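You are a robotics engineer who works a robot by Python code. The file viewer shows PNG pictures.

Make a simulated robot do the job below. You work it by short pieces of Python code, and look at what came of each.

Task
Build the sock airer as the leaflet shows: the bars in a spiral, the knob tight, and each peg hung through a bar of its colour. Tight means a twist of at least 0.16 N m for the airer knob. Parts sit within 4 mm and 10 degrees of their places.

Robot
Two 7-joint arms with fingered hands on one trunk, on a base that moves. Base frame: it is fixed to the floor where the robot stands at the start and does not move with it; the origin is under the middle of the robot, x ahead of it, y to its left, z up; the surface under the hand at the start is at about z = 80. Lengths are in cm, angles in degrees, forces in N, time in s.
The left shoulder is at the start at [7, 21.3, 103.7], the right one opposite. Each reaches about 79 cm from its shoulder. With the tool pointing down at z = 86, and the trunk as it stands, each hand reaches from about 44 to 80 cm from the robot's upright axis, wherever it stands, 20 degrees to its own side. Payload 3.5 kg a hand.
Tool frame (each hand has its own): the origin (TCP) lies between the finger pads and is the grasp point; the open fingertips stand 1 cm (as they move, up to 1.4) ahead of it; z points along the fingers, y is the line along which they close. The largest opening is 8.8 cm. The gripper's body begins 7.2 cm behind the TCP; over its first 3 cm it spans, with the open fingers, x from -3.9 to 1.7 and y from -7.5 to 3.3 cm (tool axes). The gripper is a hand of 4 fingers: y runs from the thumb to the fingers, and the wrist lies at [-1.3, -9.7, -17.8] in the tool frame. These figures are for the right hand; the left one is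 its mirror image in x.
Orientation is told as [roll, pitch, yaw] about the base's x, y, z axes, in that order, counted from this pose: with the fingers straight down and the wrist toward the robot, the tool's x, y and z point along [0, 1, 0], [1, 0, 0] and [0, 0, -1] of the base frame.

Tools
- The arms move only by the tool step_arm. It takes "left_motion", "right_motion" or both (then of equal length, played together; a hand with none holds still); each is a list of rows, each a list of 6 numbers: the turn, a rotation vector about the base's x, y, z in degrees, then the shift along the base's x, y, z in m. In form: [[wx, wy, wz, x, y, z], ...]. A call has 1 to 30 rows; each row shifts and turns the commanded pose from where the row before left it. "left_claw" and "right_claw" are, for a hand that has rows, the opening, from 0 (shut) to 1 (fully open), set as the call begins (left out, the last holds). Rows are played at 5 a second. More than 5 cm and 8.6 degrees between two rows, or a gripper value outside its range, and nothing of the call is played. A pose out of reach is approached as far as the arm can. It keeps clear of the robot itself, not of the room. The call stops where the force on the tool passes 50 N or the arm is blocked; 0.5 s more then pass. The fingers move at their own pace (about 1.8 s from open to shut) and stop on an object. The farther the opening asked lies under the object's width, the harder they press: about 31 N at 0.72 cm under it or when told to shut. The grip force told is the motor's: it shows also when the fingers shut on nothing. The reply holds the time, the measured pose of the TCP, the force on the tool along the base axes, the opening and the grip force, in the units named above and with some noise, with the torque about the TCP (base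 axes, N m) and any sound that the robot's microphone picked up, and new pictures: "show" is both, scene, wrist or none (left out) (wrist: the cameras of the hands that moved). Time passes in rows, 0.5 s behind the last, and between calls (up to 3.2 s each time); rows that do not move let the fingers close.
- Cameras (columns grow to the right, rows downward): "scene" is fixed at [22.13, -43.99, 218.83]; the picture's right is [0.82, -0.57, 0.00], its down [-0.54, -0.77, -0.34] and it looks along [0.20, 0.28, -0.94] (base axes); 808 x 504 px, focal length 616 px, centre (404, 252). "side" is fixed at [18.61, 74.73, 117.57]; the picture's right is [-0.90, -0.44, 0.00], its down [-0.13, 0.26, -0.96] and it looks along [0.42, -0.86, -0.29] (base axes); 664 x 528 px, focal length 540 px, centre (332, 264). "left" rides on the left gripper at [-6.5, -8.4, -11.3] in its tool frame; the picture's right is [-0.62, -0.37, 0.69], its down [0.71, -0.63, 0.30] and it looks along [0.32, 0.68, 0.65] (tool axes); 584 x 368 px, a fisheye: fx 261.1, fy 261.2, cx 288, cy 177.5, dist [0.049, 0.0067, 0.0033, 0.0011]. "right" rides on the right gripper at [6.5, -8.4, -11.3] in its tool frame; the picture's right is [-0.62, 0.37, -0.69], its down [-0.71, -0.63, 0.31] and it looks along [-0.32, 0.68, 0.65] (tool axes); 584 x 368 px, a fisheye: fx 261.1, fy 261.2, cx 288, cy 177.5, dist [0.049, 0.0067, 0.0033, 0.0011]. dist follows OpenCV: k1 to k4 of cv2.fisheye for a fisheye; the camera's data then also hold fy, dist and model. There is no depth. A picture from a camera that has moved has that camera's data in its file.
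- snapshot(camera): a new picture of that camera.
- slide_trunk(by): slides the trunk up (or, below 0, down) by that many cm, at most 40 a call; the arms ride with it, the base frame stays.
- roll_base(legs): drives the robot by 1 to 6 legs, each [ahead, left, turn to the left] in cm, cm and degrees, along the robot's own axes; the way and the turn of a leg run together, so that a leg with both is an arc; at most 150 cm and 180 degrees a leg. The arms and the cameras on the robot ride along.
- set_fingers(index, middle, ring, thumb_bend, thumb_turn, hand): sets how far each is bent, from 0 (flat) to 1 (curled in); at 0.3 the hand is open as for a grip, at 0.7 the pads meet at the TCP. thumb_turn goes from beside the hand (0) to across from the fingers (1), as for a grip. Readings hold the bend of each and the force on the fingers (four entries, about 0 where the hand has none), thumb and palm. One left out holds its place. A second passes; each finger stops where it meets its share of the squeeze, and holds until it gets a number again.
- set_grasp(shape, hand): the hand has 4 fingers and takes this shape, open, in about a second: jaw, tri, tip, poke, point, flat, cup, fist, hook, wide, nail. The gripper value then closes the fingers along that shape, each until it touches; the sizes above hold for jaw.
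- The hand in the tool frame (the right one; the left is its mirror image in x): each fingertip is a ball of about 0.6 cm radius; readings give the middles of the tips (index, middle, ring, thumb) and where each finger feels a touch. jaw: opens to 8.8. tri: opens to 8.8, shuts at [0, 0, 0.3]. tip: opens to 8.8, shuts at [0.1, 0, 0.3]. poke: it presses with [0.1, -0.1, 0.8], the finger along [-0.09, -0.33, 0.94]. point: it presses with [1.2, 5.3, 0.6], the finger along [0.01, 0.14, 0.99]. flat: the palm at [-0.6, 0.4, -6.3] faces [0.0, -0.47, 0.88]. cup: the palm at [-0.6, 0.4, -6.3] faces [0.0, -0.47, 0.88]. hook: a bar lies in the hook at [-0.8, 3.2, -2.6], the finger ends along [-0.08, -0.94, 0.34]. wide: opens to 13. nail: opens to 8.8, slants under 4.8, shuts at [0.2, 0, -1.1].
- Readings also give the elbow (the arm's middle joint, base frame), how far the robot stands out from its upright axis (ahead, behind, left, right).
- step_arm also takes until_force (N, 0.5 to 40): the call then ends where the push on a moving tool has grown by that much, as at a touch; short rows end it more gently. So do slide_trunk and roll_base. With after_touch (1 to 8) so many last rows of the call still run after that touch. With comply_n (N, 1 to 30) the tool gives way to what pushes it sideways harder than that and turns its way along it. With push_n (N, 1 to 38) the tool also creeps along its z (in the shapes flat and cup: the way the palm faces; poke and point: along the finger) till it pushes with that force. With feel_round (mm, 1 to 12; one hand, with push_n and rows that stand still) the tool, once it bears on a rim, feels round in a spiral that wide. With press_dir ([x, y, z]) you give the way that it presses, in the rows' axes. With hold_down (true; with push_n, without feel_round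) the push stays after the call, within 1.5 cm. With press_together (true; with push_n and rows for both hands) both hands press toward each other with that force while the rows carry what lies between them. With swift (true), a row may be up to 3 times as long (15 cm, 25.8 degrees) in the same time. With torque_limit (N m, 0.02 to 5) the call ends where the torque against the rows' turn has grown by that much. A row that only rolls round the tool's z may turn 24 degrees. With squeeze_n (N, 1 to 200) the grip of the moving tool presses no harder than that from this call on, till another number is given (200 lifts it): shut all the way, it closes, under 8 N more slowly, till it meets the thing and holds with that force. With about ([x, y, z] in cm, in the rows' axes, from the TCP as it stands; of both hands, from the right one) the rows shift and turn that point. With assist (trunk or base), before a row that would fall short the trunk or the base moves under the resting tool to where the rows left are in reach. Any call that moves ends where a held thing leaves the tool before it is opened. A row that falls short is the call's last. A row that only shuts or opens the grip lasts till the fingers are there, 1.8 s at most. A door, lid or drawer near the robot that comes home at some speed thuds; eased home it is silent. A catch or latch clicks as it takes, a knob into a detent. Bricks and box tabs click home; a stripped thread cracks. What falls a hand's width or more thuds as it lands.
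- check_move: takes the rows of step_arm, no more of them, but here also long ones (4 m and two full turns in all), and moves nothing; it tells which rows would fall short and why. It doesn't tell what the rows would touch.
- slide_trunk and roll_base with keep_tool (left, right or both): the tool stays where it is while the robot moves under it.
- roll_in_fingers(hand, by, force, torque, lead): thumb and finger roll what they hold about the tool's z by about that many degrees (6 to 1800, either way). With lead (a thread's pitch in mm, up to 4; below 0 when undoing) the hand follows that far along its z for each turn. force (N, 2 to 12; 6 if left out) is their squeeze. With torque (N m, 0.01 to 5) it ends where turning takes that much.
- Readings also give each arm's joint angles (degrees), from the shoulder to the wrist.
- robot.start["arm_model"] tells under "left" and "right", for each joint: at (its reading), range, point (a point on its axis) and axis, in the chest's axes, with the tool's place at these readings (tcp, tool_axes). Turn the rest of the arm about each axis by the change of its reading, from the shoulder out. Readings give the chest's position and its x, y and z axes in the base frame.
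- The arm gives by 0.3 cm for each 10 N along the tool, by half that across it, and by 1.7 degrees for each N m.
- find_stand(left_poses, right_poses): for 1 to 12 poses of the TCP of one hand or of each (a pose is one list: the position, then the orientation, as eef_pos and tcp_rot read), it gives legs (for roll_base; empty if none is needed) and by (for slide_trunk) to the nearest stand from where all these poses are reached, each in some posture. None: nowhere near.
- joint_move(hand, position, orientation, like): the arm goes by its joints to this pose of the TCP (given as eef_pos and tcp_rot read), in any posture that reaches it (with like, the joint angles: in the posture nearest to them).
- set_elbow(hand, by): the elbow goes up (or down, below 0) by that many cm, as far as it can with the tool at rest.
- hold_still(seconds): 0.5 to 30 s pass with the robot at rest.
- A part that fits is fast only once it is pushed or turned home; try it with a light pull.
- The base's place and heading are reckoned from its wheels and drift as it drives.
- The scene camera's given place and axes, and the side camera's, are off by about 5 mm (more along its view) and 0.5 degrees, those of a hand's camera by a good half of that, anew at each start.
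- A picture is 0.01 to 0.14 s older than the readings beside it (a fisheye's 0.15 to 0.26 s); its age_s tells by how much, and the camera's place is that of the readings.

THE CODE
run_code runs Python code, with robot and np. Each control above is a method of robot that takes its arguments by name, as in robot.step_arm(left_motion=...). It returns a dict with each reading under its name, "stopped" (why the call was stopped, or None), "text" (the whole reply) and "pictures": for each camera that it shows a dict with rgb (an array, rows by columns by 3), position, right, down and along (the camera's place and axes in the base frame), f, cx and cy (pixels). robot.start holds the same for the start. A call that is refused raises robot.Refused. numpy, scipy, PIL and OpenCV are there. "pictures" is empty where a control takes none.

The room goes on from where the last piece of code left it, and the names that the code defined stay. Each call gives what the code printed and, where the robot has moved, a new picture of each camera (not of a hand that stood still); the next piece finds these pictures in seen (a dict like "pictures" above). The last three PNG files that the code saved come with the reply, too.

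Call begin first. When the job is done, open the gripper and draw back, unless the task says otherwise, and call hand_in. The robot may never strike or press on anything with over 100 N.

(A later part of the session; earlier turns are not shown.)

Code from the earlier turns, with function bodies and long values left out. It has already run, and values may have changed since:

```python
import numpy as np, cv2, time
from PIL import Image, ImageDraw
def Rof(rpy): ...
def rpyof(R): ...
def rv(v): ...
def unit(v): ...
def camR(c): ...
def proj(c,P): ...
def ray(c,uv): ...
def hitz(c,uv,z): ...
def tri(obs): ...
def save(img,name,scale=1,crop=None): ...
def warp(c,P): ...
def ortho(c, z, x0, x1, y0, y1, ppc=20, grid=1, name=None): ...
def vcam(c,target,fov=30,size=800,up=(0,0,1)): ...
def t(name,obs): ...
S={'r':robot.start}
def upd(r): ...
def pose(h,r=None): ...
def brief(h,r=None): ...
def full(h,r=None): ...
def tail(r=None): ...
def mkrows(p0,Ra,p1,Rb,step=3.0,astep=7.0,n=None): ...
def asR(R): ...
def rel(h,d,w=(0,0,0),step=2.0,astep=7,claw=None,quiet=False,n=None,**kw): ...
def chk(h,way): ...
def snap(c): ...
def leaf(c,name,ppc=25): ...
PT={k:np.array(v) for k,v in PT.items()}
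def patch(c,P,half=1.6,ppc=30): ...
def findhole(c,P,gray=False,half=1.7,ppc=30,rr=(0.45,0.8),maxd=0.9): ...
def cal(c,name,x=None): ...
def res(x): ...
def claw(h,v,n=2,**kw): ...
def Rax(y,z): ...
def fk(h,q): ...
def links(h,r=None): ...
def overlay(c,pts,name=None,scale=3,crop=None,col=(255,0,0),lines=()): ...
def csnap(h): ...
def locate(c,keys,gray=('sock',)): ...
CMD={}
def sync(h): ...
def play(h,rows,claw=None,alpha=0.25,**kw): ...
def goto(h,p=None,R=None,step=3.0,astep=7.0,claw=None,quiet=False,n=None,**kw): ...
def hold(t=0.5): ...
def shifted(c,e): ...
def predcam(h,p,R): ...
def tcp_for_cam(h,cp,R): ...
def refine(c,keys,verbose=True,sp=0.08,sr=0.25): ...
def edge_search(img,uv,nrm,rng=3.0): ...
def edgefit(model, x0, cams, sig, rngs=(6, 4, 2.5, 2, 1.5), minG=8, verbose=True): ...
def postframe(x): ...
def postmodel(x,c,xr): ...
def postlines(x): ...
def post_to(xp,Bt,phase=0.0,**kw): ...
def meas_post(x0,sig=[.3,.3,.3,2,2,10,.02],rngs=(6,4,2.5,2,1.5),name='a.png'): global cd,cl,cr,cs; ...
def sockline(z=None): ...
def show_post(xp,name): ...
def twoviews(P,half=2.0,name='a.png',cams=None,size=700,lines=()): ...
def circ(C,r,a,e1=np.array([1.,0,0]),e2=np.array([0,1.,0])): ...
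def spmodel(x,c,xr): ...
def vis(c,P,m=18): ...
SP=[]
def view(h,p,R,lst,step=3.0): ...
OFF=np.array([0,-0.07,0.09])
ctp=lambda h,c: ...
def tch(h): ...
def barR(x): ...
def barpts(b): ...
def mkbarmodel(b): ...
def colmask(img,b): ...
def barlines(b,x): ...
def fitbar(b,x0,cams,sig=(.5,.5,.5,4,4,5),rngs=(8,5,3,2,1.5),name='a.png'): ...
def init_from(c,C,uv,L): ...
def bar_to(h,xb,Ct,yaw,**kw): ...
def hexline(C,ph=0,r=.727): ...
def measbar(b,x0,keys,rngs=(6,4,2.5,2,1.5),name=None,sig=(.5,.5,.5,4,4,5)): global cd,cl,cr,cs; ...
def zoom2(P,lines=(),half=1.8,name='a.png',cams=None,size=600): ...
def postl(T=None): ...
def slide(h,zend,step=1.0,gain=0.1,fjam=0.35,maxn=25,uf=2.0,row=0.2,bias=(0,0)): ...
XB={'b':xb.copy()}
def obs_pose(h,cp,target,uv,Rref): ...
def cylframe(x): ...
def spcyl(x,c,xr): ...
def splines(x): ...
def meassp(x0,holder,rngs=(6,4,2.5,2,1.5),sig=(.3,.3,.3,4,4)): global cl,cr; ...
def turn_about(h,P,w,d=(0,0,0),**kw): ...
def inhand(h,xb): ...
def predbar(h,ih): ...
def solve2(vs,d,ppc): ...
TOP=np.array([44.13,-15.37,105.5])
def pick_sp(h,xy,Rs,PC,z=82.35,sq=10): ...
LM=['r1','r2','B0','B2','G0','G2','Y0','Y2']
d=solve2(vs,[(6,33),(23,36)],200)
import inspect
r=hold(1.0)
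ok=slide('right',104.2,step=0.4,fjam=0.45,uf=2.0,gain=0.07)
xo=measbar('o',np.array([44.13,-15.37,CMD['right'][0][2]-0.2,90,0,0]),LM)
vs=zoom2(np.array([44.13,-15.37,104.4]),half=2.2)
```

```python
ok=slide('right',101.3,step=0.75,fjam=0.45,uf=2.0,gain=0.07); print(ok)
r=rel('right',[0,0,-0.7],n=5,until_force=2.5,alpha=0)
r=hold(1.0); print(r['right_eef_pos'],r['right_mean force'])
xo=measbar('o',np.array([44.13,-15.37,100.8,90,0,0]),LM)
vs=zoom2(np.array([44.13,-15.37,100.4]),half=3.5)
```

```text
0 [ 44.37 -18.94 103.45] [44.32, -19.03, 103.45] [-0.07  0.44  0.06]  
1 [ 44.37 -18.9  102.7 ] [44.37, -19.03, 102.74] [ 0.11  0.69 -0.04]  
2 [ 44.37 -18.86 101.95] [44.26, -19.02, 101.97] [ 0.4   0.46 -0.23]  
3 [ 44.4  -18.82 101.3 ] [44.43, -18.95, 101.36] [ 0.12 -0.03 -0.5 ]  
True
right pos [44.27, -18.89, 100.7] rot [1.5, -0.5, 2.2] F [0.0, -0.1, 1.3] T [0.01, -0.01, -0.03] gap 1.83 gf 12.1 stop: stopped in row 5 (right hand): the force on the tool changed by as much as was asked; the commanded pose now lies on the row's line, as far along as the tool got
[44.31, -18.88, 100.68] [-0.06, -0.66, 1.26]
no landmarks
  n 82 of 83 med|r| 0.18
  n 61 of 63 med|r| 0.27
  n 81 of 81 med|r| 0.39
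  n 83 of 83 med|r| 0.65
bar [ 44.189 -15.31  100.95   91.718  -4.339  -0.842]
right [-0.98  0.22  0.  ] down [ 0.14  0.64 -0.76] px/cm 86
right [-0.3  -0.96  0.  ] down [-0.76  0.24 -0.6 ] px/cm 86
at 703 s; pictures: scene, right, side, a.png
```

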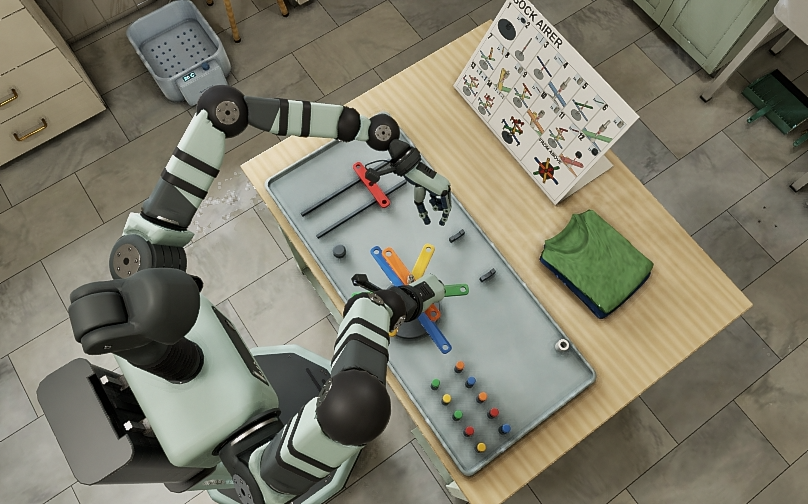

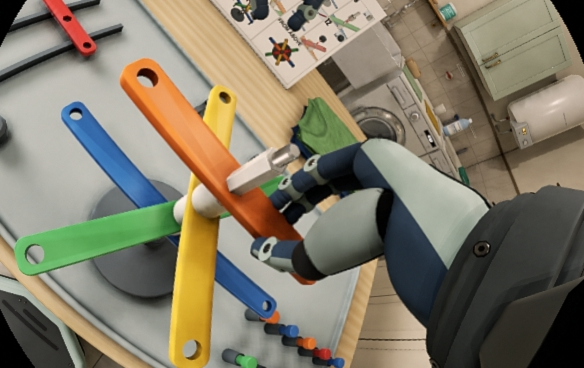

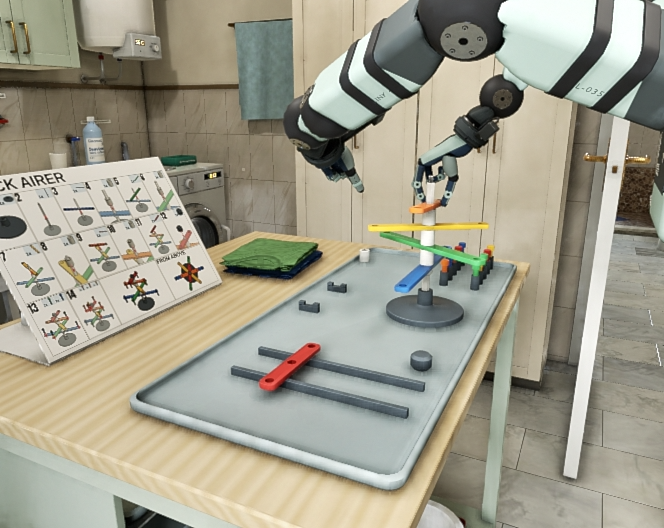

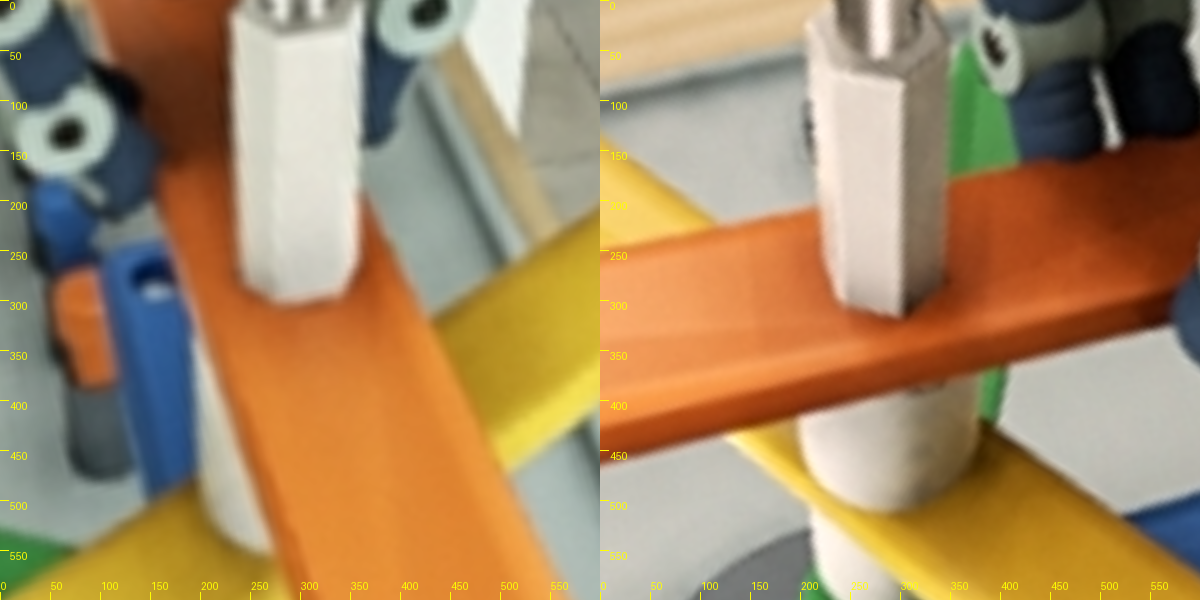

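```python
rel('right',[0,-0.03,0.25],n=2,quiet=True,alpha=0); hold(.6)
claw('right',0.45,n=4); hold(.6)
rel('right',[0,-1.5,5],step=1.0); hold(1)
xo=measbar('o',np.array([44.13,-15.37,100.8,90,0,0]),LM)
vs=zoom2(np.array([44.13,-15.37,100.4]),half=3.5)
```

```text
right pos [44.35, -20.56, 105.96] rot [1.5, -0.5, 2.2] F [-0.4, 0.8, -0.5] T [-0.01, -0.05, 0.03] gap 3.95 gf 0.2 stop: None
  n 81 of 83 med|r| 0.3
  n 72 of 80 med|r| 0.29
  n 78 of 78 med|r| 0.41
  n 89 of 89 med|r| 0.96
bar [ 44.118 -15.296 100.948  91.852  -0.145  -1.349]
right [-0.98  0.22  0.  ] down [ 0.14  0.64 -0.76] px/cm 86
right [-0.14 -0.99  0.  ] down [-0.88  0.12 -0.45] px/cm 86
at 710 s; pictures: scene, right, side, a.png
```

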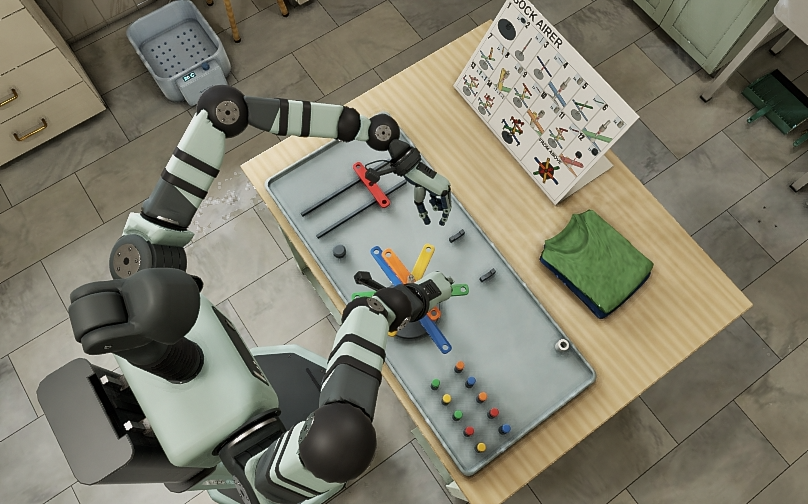

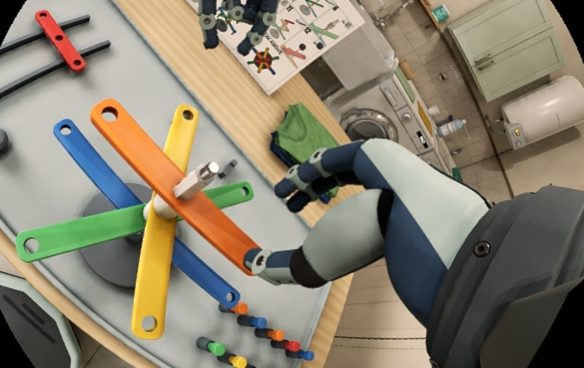

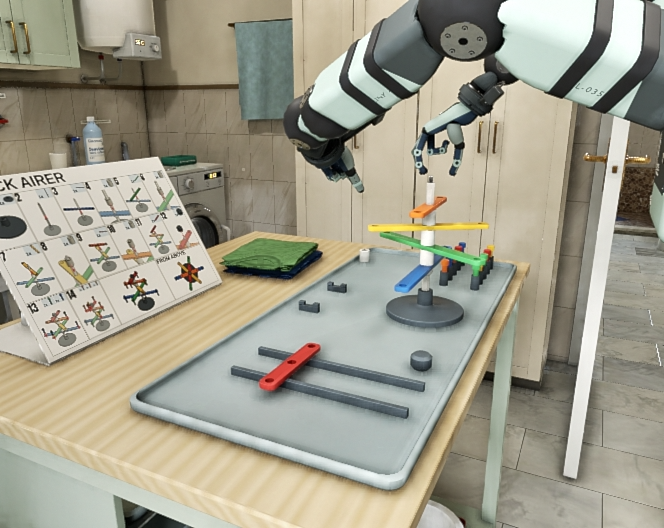

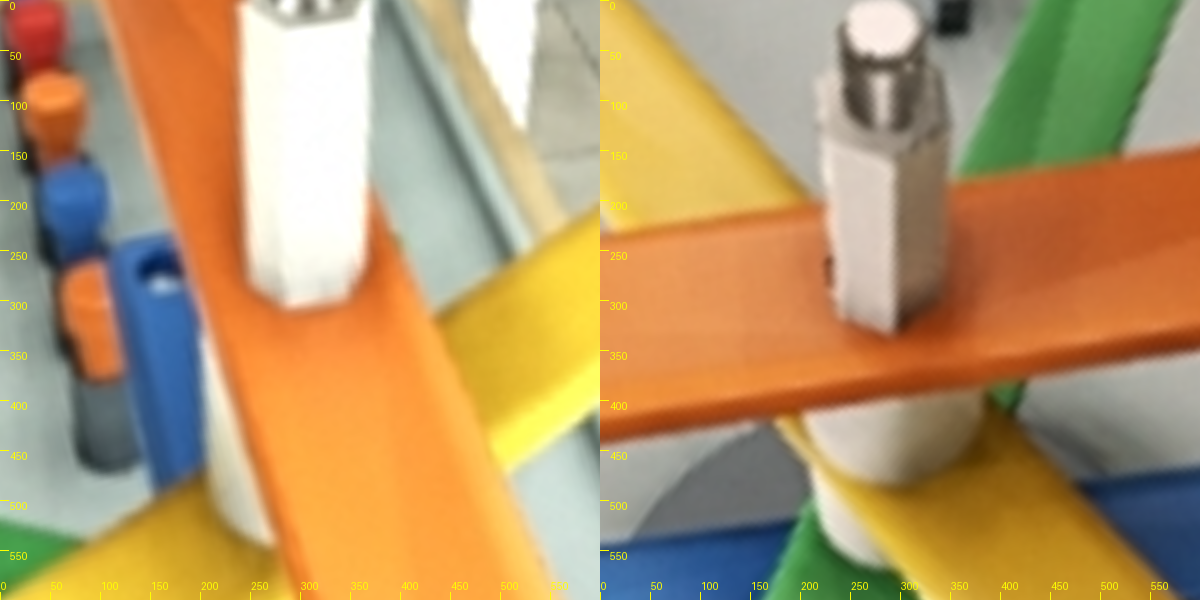

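```python
ims=[np.array(snap('side')['rgb'],float) for _ in range(5)]
c=csnap('side'); c['rgb']=np.mean(ims,0).astype(np.uint8)
P=np.array([44.13,-15.37,97.])
v=vcam(c,P,12,900)
im=Image.fromarray(v['rgb']); d=ImageDraw.Draw(im)
for z in [89.17,89.97,92.73,93.53,96.35,97.15,99.93,100.73,104.35,105.5]:
    u=proj(v,np.array([44.13,-15.37,z])); d.line([u[0]+150,u[1],u[0]+200,u[1]],fill=(255,0,0)); d.text((u[0]+205,u[1]-5),str(z),fill=(255,0,0))
save(np.array(im),'a.png')
print({k:np.round(v,2) for k,v in PT.items()}); print(XB); print(SP)
```

```text
{'sock': array([ 44.15, -15.36,  85.15]), 'g0': array([58.26, -6.72, 81.28]), 'g1': array([ 58.24, -17.92,  81.27]), 'g2': array([ 58.24, -29.12,  81.28]), 'o0': array([ 58.76, -33.36,  81.28]), 'o1': array([ 57.39, -40.86,  81.28]), 'o2': array([ 56.04, -48.35,  81.29]), 'b0': array([48.71, 28.37, 82.48]), 'b1': array([48.76, 15.38, 82.48]), 'b2': array([48.82,  2.38, 82.48]), 'r0': array([54.09, 21.16, 82.47]), 'r1': array([54.13, 15.37, 82.47]), 'r2': array([54.16,  9.58, 82.47]), 'y0': array([59.77, 24.48, 82.47]), 'y1': array([59.83, 15.1 , 82.47]), 'y2': array([59.89,  5.72, 82.47]), 'B0': array([44.21, -2.29, 89.95]), 'B2': array([ 44.13, -28.29,  89.99]), 'G0': array([ 53.83, -21.08,  93.49]), 'G2': array([34.52, -9.73, 93.57]), 'Y0': array([ 52.23, -10.61,  97.15]), 'Y2': array([ 36.01, -20.12,  97.14])}
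{'b': array([ 44.168, -15.295,  89.967, -90.184,  -0.081,  -0.646]), 'g': array([ 44.175, -15.401,  93.528, 149.555,  -0.194,   1.578]), 'y': array([  44.124,  -15.365,   97.147, -149.631,    0.042,    0.03 ])}
[array([44.672,  8.43 , 83.341, 80.472,  1.191,  0.695]), array([41.738, 14.07 , 83.344, 80.53 ,  1.187,  0.698]), array([37.914, 21.321, 83.339, 80.55 ,  1.168,  0.682]), array([ 66.405, -42.31 ,  83.142,  80.827,   1.404,   0.281])]
at 710 s; pictures: a.png
```

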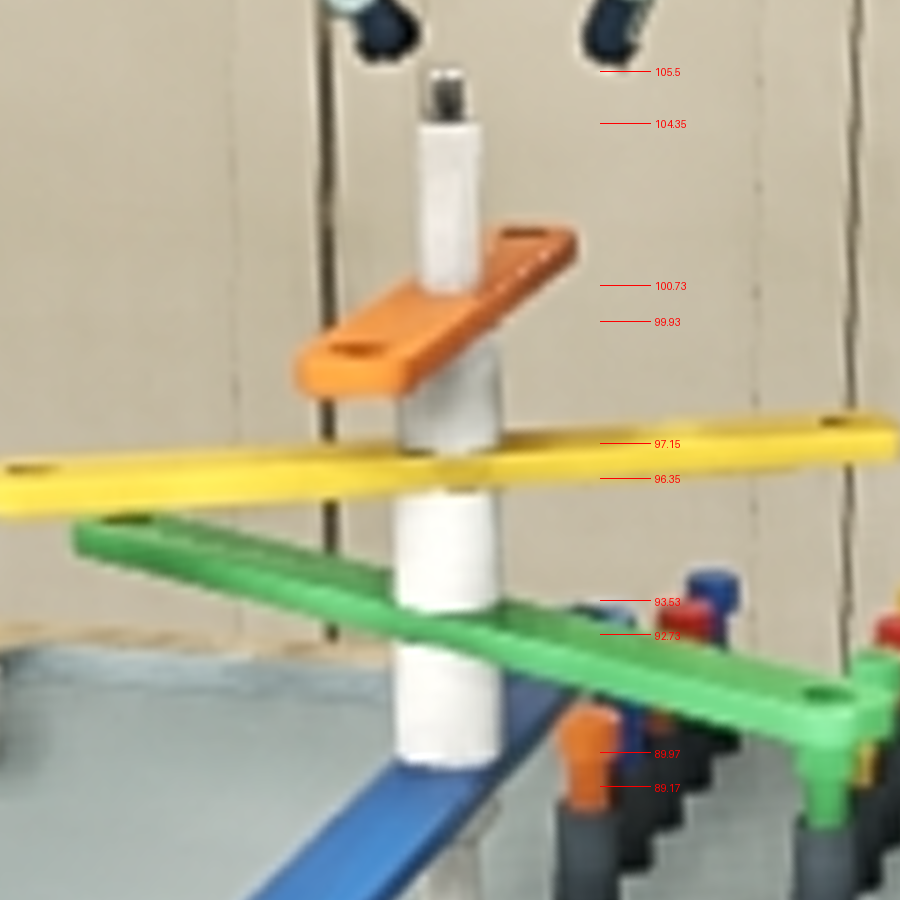

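```python
cl=refine(csnap('left'),LM); cr=refine(csnap('right'),LM)
for k,s in (('O0',1),('O2',-1)):
    P=np.array([44.13,-15.37,100.73])+s*7.6*np.array([np.cos(np.radians(91.8)),np.sin(np.radians(91.8)),0])
    for c in (cl,cr):
        f=findhole(c,P); print(k,None if f is None else (f[1],f[2]))
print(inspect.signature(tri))
for Rr in ([45,0,0],[30,0,0],[30,-20,0],[20,-20,-20],[0,0,0],[0,-20,0]):
    print(Rr, chk('right',[(np.array([62,-38,100.]),Rof(Rr)),(np.array([66.3,-42.3,90.]),Rof(Rr)),(np.array([66.3,-42.3,82.3]),Rof(Rr))]))
```

```text
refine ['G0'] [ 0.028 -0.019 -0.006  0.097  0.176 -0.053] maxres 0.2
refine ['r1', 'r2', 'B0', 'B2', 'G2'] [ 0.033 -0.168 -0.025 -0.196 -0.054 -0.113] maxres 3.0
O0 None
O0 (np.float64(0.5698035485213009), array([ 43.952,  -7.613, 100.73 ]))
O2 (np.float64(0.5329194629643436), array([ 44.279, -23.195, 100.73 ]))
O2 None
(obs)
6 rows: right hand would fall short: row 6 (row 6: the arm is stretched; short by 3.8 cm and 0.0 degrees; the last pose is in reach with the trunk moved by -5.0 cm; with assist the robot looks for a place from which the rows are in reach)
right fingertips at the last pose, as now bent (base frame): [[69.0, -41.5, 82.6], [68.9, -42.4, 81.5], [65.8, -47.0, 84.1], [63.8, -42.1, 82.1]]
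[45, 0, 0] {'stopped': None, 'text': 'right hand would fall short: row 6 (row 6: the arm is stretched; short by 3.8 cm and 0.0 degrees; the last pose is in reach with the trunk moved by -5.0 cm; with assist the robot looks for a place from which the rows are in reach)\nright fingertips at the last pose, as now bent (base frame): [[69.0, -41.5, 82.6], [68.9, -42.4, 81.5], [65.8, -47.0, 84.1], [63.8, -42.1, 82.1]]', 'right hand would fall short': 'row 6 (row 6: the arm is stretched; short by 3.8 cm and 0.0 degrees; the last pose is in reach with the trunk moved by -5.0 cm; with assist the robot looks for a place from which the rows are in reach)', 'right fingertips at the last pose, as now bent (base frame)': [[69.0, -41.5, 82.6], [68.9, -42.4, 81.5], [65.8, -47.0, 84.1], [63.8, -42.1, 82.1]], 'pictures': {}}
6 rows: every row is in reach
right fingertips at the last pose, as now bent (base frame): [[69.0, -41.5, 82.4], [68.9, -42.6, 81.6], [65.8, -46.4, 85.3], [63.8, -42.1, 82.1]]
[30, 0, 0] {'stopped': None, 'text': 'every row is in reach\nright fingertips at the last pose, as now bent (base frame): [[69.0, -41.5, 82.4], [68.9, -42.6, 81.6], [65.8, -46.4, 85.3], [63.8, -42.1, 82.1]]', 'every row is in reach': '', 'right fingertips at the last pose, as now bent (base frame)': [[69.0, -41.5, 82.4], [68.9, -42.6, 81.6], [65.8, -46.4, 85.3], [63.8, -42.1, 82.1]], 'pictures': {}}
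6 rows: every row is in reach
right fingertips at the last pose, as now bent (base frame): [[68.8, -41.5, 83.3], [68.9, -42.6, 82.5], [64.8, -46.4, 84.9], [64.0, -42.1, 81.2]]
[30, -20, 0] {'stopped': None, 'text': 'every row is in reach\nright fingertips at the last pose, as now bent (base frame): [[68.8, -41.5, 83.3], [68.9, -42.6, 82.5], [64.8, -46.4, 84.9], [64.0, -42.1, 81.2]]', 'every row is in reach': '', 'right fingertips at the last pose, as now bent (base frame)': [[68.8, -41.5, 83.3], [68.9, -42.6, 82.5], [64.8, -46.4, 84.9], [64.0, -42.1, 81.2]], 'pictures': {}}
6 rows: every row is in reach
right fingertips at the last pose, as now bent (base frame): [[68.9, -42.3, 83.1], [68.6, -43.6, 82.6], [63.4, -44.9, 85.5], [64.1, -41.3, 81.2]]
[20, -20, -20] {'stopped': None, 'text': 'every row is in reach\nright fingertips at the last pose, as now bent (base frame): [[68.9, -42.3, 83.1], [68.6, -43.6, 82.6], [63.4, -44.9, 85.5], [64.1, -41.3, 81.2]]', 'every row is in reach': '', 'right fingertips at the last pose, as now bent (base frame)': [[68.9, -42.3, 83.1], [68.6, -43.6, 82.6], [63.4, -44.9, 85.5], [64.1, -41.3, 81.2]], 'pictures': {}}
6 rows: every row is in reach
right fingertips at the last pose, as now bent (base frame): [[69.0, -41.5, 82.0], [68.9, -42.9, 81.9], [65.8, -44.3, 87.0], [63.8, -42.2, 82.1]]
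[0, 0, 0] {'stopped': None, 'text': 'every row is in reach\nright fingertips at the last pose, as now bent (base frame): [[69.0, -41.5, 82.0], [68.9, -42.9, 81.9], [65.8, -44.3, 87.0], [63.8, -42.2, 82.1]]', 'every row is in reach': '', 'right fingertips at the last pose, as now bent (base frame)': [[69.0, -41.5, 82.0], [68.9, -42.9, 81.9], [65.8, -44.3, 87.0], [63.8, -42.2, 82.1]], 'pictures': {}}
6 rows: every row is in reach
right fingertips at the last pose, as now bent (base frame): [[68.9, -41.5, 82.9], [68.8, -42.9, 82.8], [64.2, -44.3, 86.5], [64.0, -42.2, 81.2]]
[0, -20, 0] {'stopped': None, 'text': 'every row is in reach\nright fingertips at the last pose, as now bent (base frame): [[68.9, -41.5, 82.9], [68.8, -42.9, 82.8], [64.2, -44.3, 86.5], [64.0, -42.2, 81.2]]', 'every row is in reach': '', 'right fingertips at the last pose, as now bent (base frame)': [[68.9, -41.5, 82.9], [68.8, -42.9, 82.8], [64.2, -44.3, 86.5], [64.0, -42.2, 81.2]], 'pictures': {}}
at 710 s; pictures: scene, side
```

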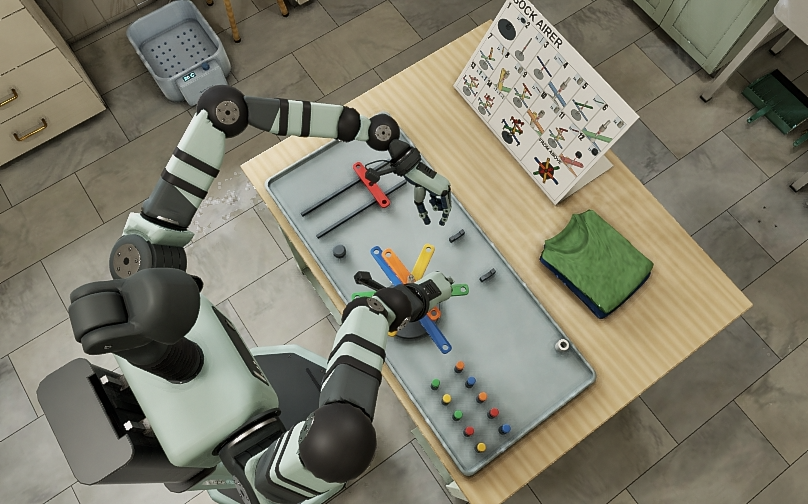

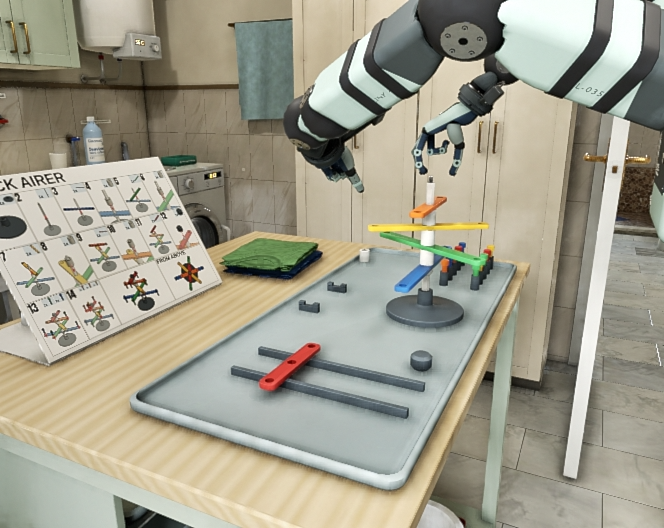

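```python
PT['O0']=np.array([44.13,-15.37,100.75])+7.62*np.array([np.cos(np.radians(91.3)),np.sin(np.radians(91.3)),0]); PT['O2']=2*np.array([44.13,-15.37,100.75])-PT['O0']
goto('right',[48,-30,109],Rof([10,0,0]),quiet=True)
r=robot.set_grasp(shape='tip',hand='right'); upd(r)
V4=[]
goto('right',[60,-42,102],Rof([25,0,0]),quiet=True,claw=0.46)
view('right',[63,-44,92],Rof([30,0,0]),V4)
view('right',[66,-46,91],Rof([0,0,-35]),V4)
view('right',[65,-39,91],Rof([10,0,30]),V4)
links('right')
cs=csnap('scene'); cd=csnap('side')
x,T=edgefit(spmodel,np.array([66.3,-42.3,83.33,80.5,1.19,0.69]),V4,[1,1,.05,.05,.02,.02],(10,6,4,2.5,2,1.5)); print(x)
ims=[vcam(c,np.array([x[0],x[1],82.]),40,450)['rgb'] for c in V4]
save(np.hstack(ims),'a.png')
a=np.linspace(0,2*np.pi,30)
ims=[overlay(vcam(c,np.array([x[0],x[1],82.]),16,450),[],None,1,lines=[circ(x[:3],x[4],a),circ(x[:3],x[5],a),circ([x[0],x[1],x[3]],x[4],a)]) for c in V4]
save(np.hstack(ims),'b.png')
```

```text
right q [106.3, 28.0, 21.1, 50.3, -9.2, -39.4, -45.1] elbow [ 31.6 -45.2 120.5] j5 [ 51.9 -48.1 111.7] j6 [ 58.5 -47.5 108.7] j7 [ 61.  -45.2 104.4] tcp [ 64.8 -39.   91.4]
  n 34 of 34 med|r| 0.64
  n 32 of 34 med|r| 0.73
  n 27 of 34 med|r| 0.66
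[ 67.006 -42.096  83.307  80.163   0.95    0.942]
at 724 s; pictures: scene, right, side, a.png, b.png
```

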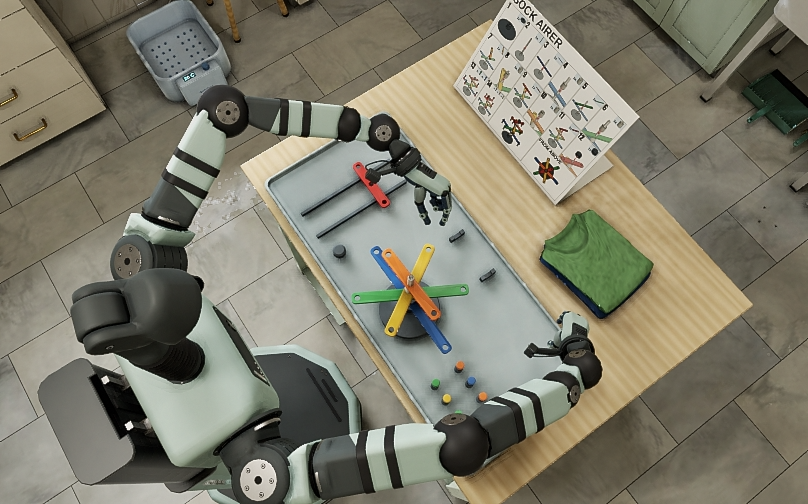

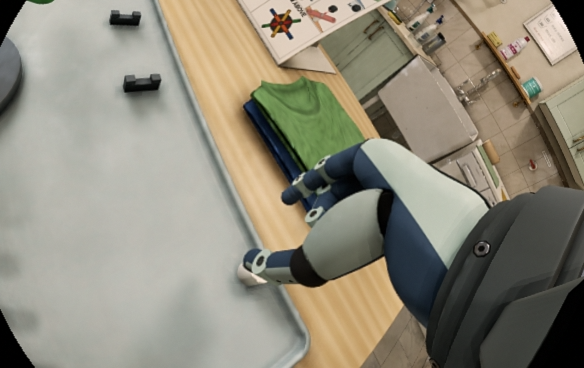

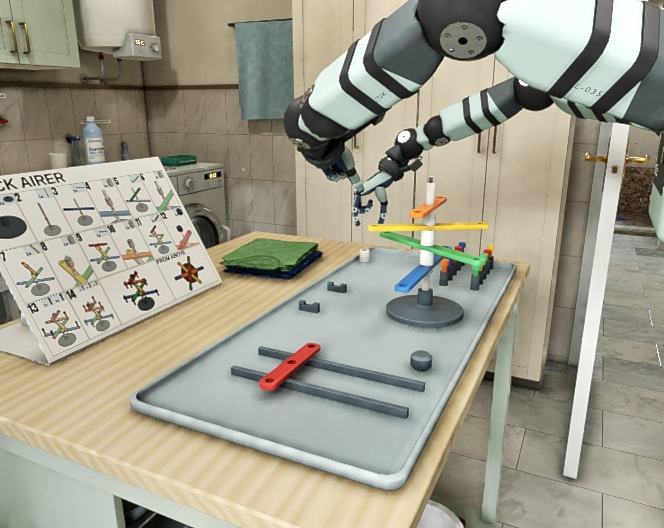

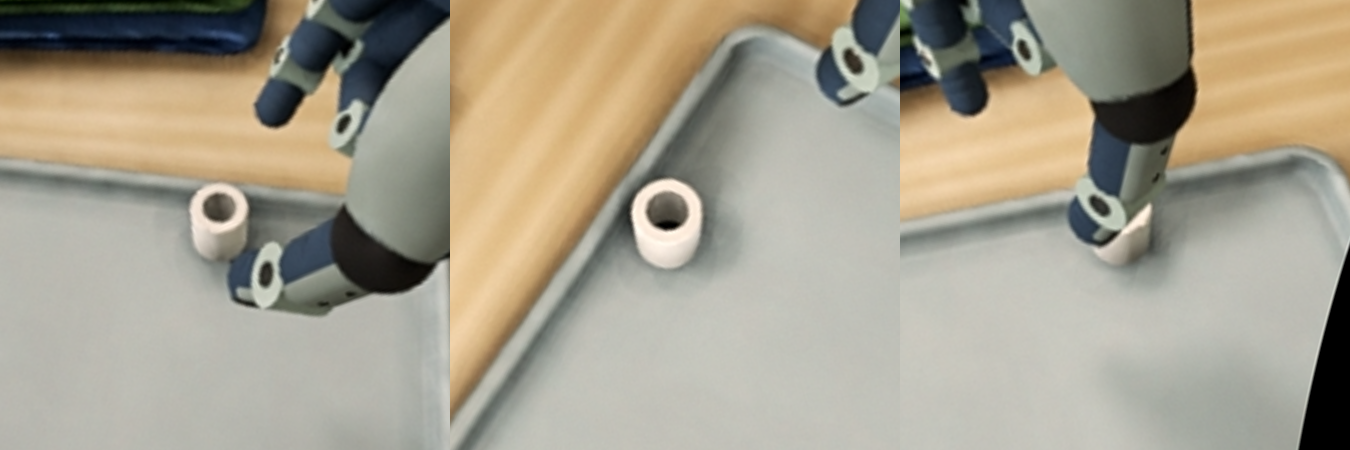

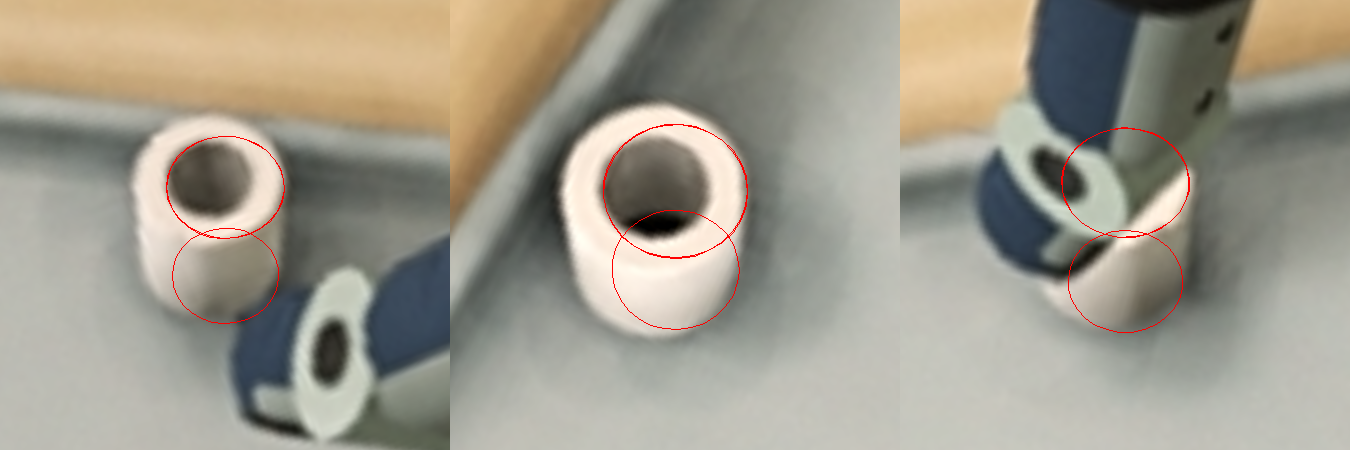

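```python
x,T=edgefit(spmodel,np.array([67.2,-41.85,83.33,80.5,1.19,0.69]),V4[:2],[1,1,.15,.15,.01,.01],(3,2.5,2,1.5)); print(x)
for c in V4[:2]:
    y,T=edgefit(spmodel,x,[c],[1,1,.01,.01,.01,.01],(2.5,2,1.5)); print(y)
ims=[overlay(vcam(c,np.array([x[0],x[1],82.]),16,450),[],None,1,lines=[circ(x[:3],x[4],a),circ(x[:3],x[5],a),circ([x[0],x[1],x[3]],x[4],a)]) for c in V4]
save(np.hstack(ims),'b.png')
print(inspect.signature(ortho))
SP4=x
ims=[overlay(vcam(c,np.array([x[0],x[1],82.]),36,600),[],None,1,lines=[np.array([[xx,-48,zz],[xx,-42,zz],[xx,-36,zz]]) for xx,zz in((70,81.5),(71,81.5))]) for c in V4[:2]]
save(np.hstack(ims),'a.png')
```

```text
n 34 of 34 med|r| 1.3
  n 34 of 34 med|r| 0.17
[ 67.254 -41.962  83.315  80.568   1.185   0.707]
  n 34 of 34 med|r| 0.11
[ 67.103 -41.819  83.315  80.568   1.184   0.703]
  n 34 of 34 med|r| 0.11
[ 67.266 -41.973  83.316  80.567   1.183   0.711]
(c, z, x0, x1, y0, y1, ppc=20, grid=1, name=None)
at 724 s; pictures: b.png, a.png
```

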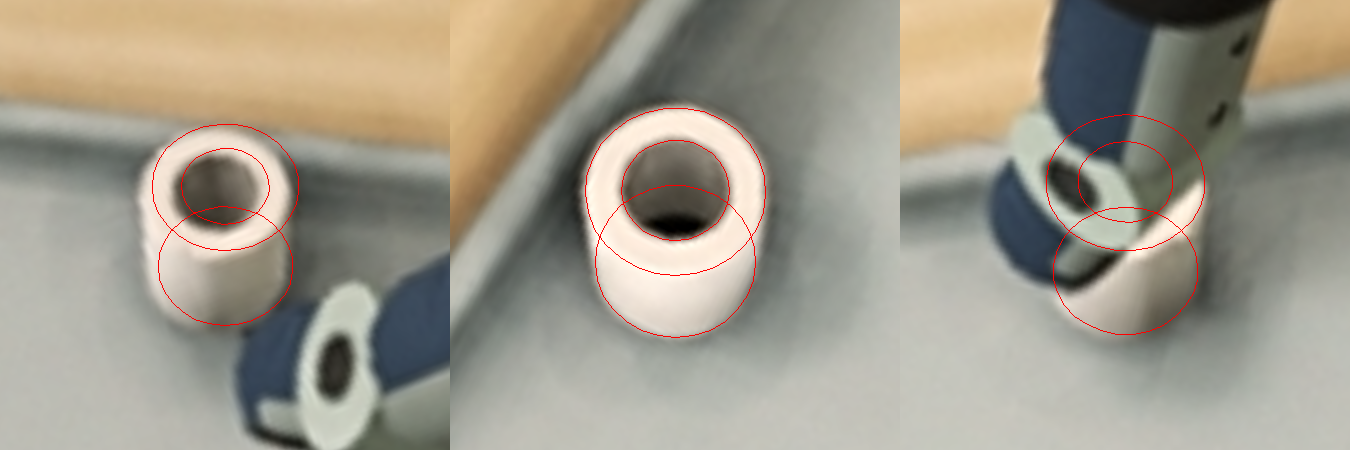

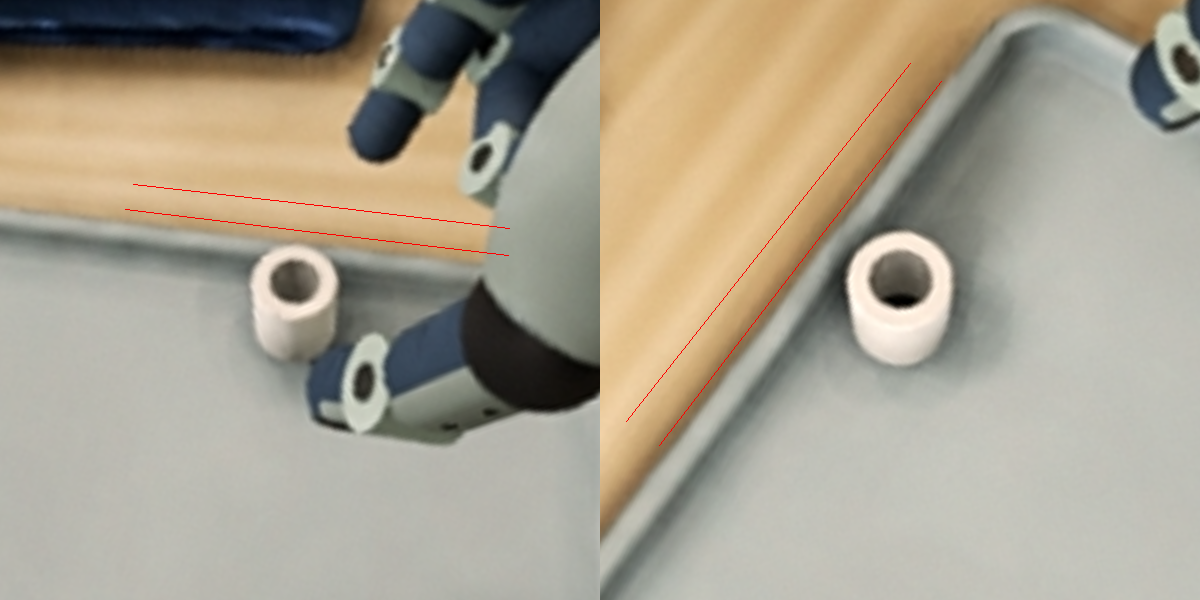

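```python
RsR=Rof([28,0,0]); PCR=np.array([0.03,-0.06,0.28])
xy=np.array([67.14,-41.85])
Pg=np.array([xy[0],xy[1],82.45])-OFF-RsR@PCR
chk('right',[(Pg+[0,0,7],RsR),(Pg,RsR)])
goto('right',Pg+[0,0,7],RsR,claw=0.46,step=2.5,quiet=True); goto('right',Pg+[0,0,2.5],RsR,step=1)
hold(1); c=csnap('right')
y,T=edgefit(spmodel,SP4,[c],[1,1,.01,.01,.01,.01],(4,2.5,2,1.5)); print(y)
save(overlay(vcam(c,np.array([y[0],y[1],83.]),30,700),[],None,1,lines=[circ(y[:3],y[4],a),circ(y[:3],y[5],a),circ([y[0],y[1],y[3]],y[4],a)]),'a.png')
print(S['r']['text'])
```

```text
3 rows: every row is in reach
right fingertips at the last pose, as now bent (base frame): [[69.8, -41.8, 82.3], [66.9, -44.5, 85.7], [66.6, -46.0, 85.8], [64.5, -41.8, 82.3]]
right pos [67.12, -42.04, 84.87] rot [28.0, 0.0, 0.0] F [-0.2, 0.3, 0.0] T [0.03, -0.01, 0.03] gap 4.01 gf 0.1 stop: None
  n 33 of 34 med|r| 0.1
[ 67.151 -41.91   83.317  80.567   1.184   0.717]
clock: 728.7
left_eef_pos: [54.91, -8.25, 104.55]
left_tcp_rot: [-37.8, -14.2, -44.2]
left_force: [-0.2, 0.1, 0.3]
left_mean force: [0.3, 0.09, 0.09]
left_ft_torque: [0.0, -0.04, -0.01]
left_finger_gap: 1.59
left_gripper_force: 0.0
left_shape: tip
left_bend: [0.61, 0.93, 0.95, 0.63, 1.0]
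left_finger forces: [0.0, 0.0, 0.0, 0.0, 0.0, 0.0]
left_fingertips: [[-0.06, 1.51, 0.36], [0.66, -0.25, -4.0], [2.15, -0.54, -4.74], [0.01, -1.52, 0.29]]
left_joint angles: [116.8, 28.9, 40.6, 80.4, -17.2, -36.2, -31.4]
left_elbow: [29.89, 23.2, 125.69]
right_eef_pos: [67.13, -42.04, 84.88]
right_tcp_rot: [28.0, 0.0, 0.0]
right_force: [0.5, 1.1, 0.5]
right_mean force: [0.46, -0.3, 0.08]
right_ft_torque: [0.0, 0.01, -0.01]
right_finger_gap: 4.01
right_gripper_force: 0.0
right_shape: tip
right_bend: [0.51, 0.93, 0.95, 0.52, 1.0]
right_finger forces: [0.0, 0.0, 0.1, 0.1, 0.1, 0.1]
right_fingertips: [[-0.04, 2.61, 0.31], [-0.83, -0.27, -3.85], [-2.18, -0.51, -4.69], [-0.06, -2.8, 0.35]]
right_joint angles: [89.6, 32.8, 36.2, 39.2, -7.4, -32.4, -24.5]
right_elbow: [30.58, -46.8, 113.02]
trunk travel left (down, up): [-72.0, 12.0]
robot x, y, heading: [-2.02, -11.33, -0.1]
stands out: [73.4, 26.5, 41.6, 46.5]
chest position: [-1.39, -11.03, 115.72]
chest axes: [[1.0, 0.0, -0.0042], [0.0, 1.0, 0.0005], [0.0042, -0.0005, 1.0]]
at 729 s; pictures: scene, right, side, a.png
```

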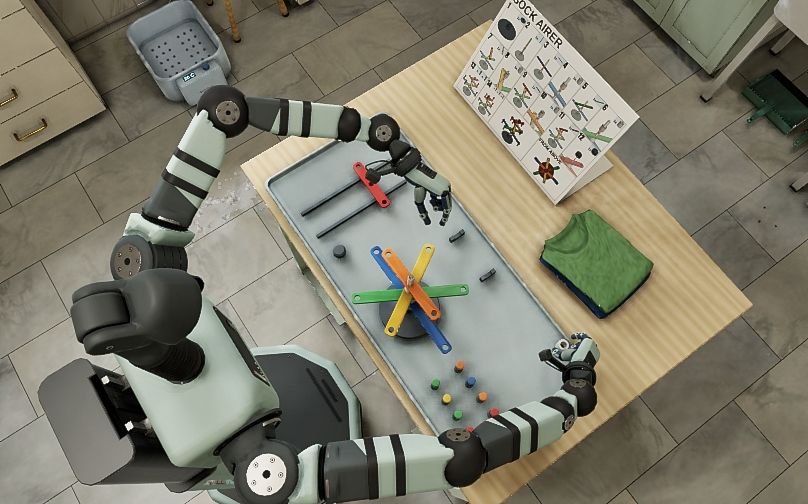

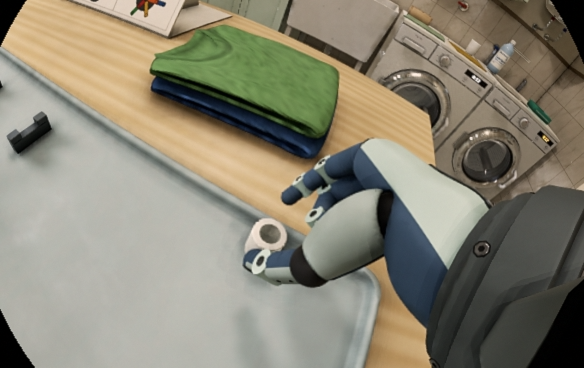

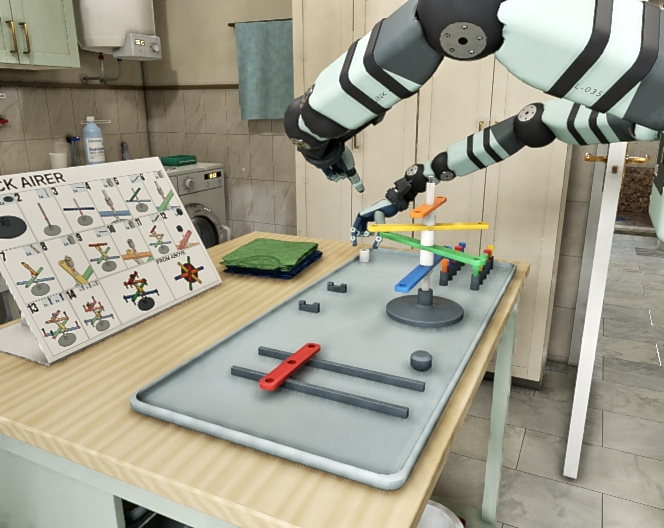

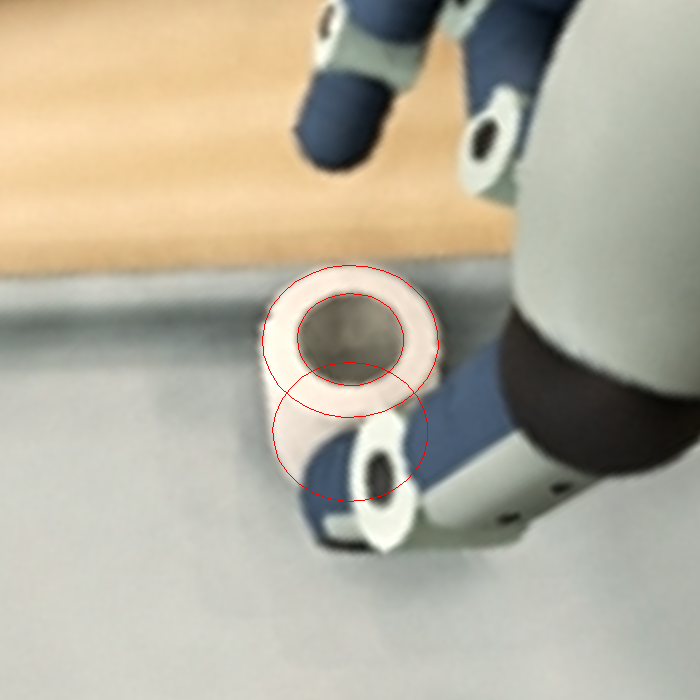

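```python
Pg=np.array([67.16,-41.9,82.45])-OFF-RsR@PCR
r=goto('right',Pg,RsR,step=0.5,until_force=2.5)
if not r['stopped']:
    hold(.6); c0=csnap('right')
    claw('right',0.0,n=3,squeeze_n=10); hold(1); tch('right'); c1=csnap('right')
    rel('right',[0,0,4],step=0.8); hold(1); tch('right'); c2=csnap('right')
    sl=(slice(130,300),slice(196,356))
    save(np.hstack([c['rgb'][sl] for c in (c0,c1,c2)]),'a.png',3)
```

```text
right pos [67.31, -41.95, 82.57] rot [28.0, 0.0, 0.0] F [0.7, -0.4, -0.7] T [0.01, -0.04, 0.0] gap 4.01 gf 0.1 stop: None
  ff [9.7, 0.0, 0.0, 0.0, 9.6, 0.1] tips [[-0.02, 1.3, 0.33], [-0.67, -0.05, -4.91], [-2.15, -0.41, -5.5], [-0.07, -1.63, 0.24]] touch [[-0.04, 0.98, 0.37], None, None, [-0.02, -1.27, 0.21]] meanF [0.22, 0.09, -0.01] T [0.0, 0.01, -0.01]
right pos [67.2, -41.91, 86.64] rot [28.0, 0.0, -0.1] F [-0.4, -0.4, -0.2] T [-0.03, 0.0, -0.01] gap 1.75 gf 10.1 stop: None
  ff [9.5, 0.0, 0.0, 0.1, 9.3, 0.0] tips [[-0.02, 1.3, 0.33], [-0.73, -0.07, -4.96], [-2.15, -0.41, -5.5], [-0.07, -1.63, 0.24]] touch [[0.01, 0.99, 0.25], None, None, [0.04, -1.22, 0.32]] meanF [-0.16, -0.04, 0.0] T [0.0, 0.0, -0.01]
at 736 s; pictures: scene, right, side, a.png
```

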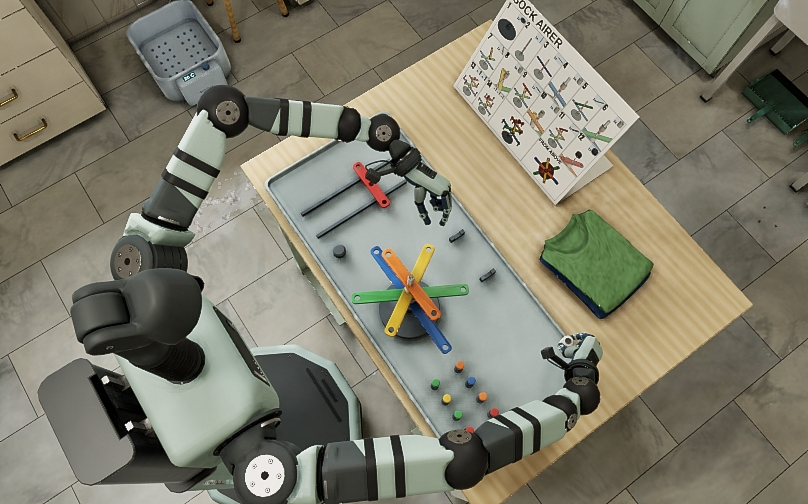

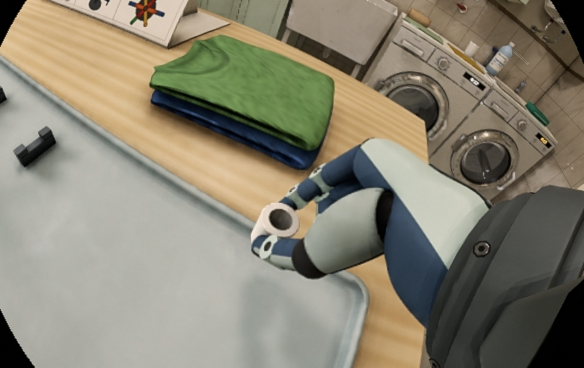

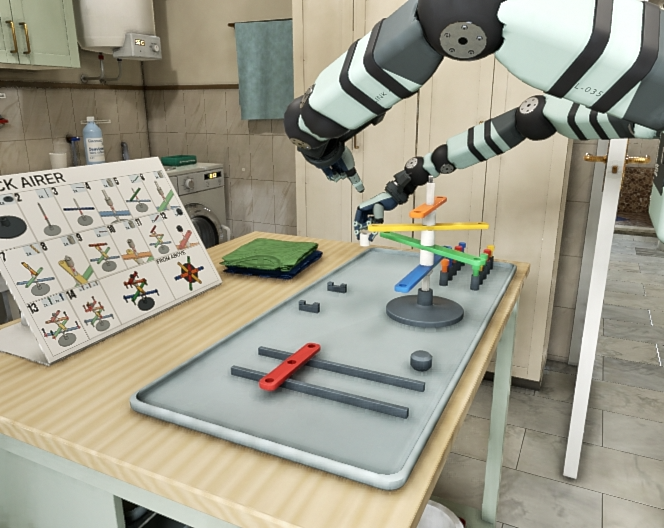

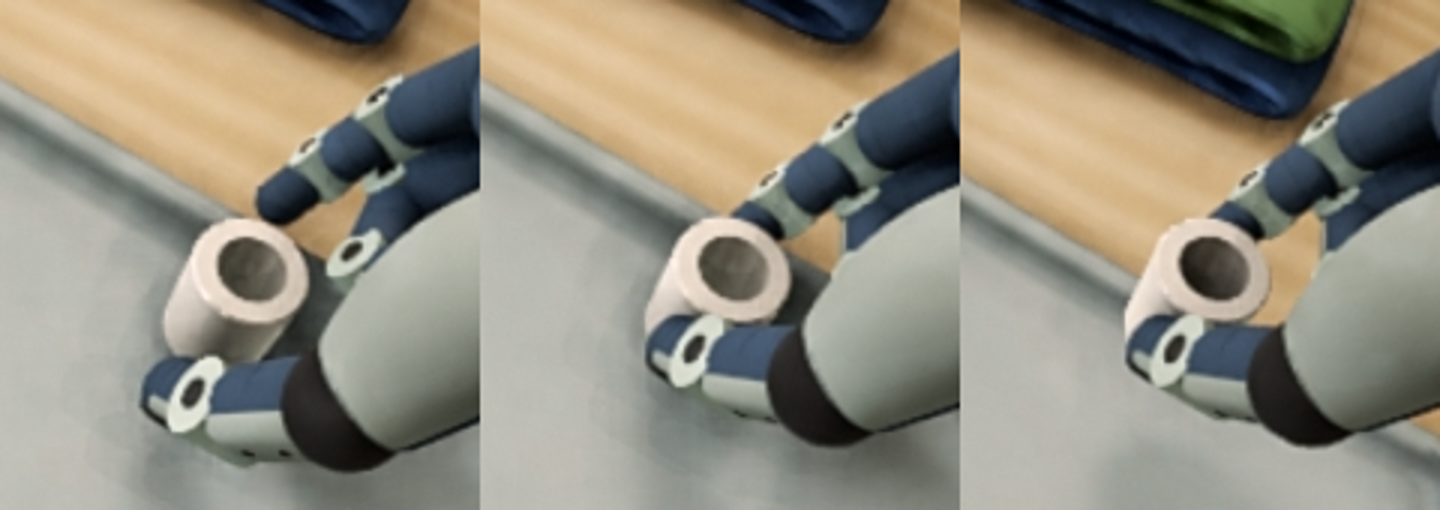

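```python
goto('right',[62,-38,104],RsR,quiet=True)
goto('right',[48,-21,110],RsR,quiet=True)
Pt=np.array([44.13,-15.37,108.3])-OFF-RsR@np.array([-0.04,-0.15,0.28])*[1,1,0]
goto('right',Pt,RsR,step=1.0); hold(1); links('right')
p=np.array(S['r']['right_eef_pos'])
xs=meassp(np.array([44.13,-15.37,p[2]+0.75,0,0]),'right')
vs=zoom2(np.array([44.13,-15.37,106.3]),half=3.2)
```

```text
right pos [44.31, -15.44, 108.24] rot [28.0, 0.0, 0.0] F [0.0, -0.1, -0.1] T [-0.01, -0.03, -0.01] gap 1.75 gf 10.5 stop: None
right q [152.7, 28.3, 42.6, 127.8, 27.5, 4.3, 15.4] elbow [ 19.5 -44.4 138.8] j5 [ 30.3 -27.6 128.9] j6 [ 34.3 -24.8 123.5] j7 [ 37.6 -22.8 119.7] tcp [ 44.  -15.4 108.5]
  n 65 of 66 med|r| 0.28
  n 34 of 34 med|r| 0.13
spacer [ 44.334 -15.469 109.187   3.268  -0.194] bottom [ 44.174 -15.46  106.392]
right [-0.98  0.22  0.  ] down [ 0.1   0.45 -0.89] px/cm 94
right [-0.05 -1.    0.  ] down [-0.87  0.05 -0.48] px/cm 94
at 744 s; pictures: scene, right, side, a.png
```

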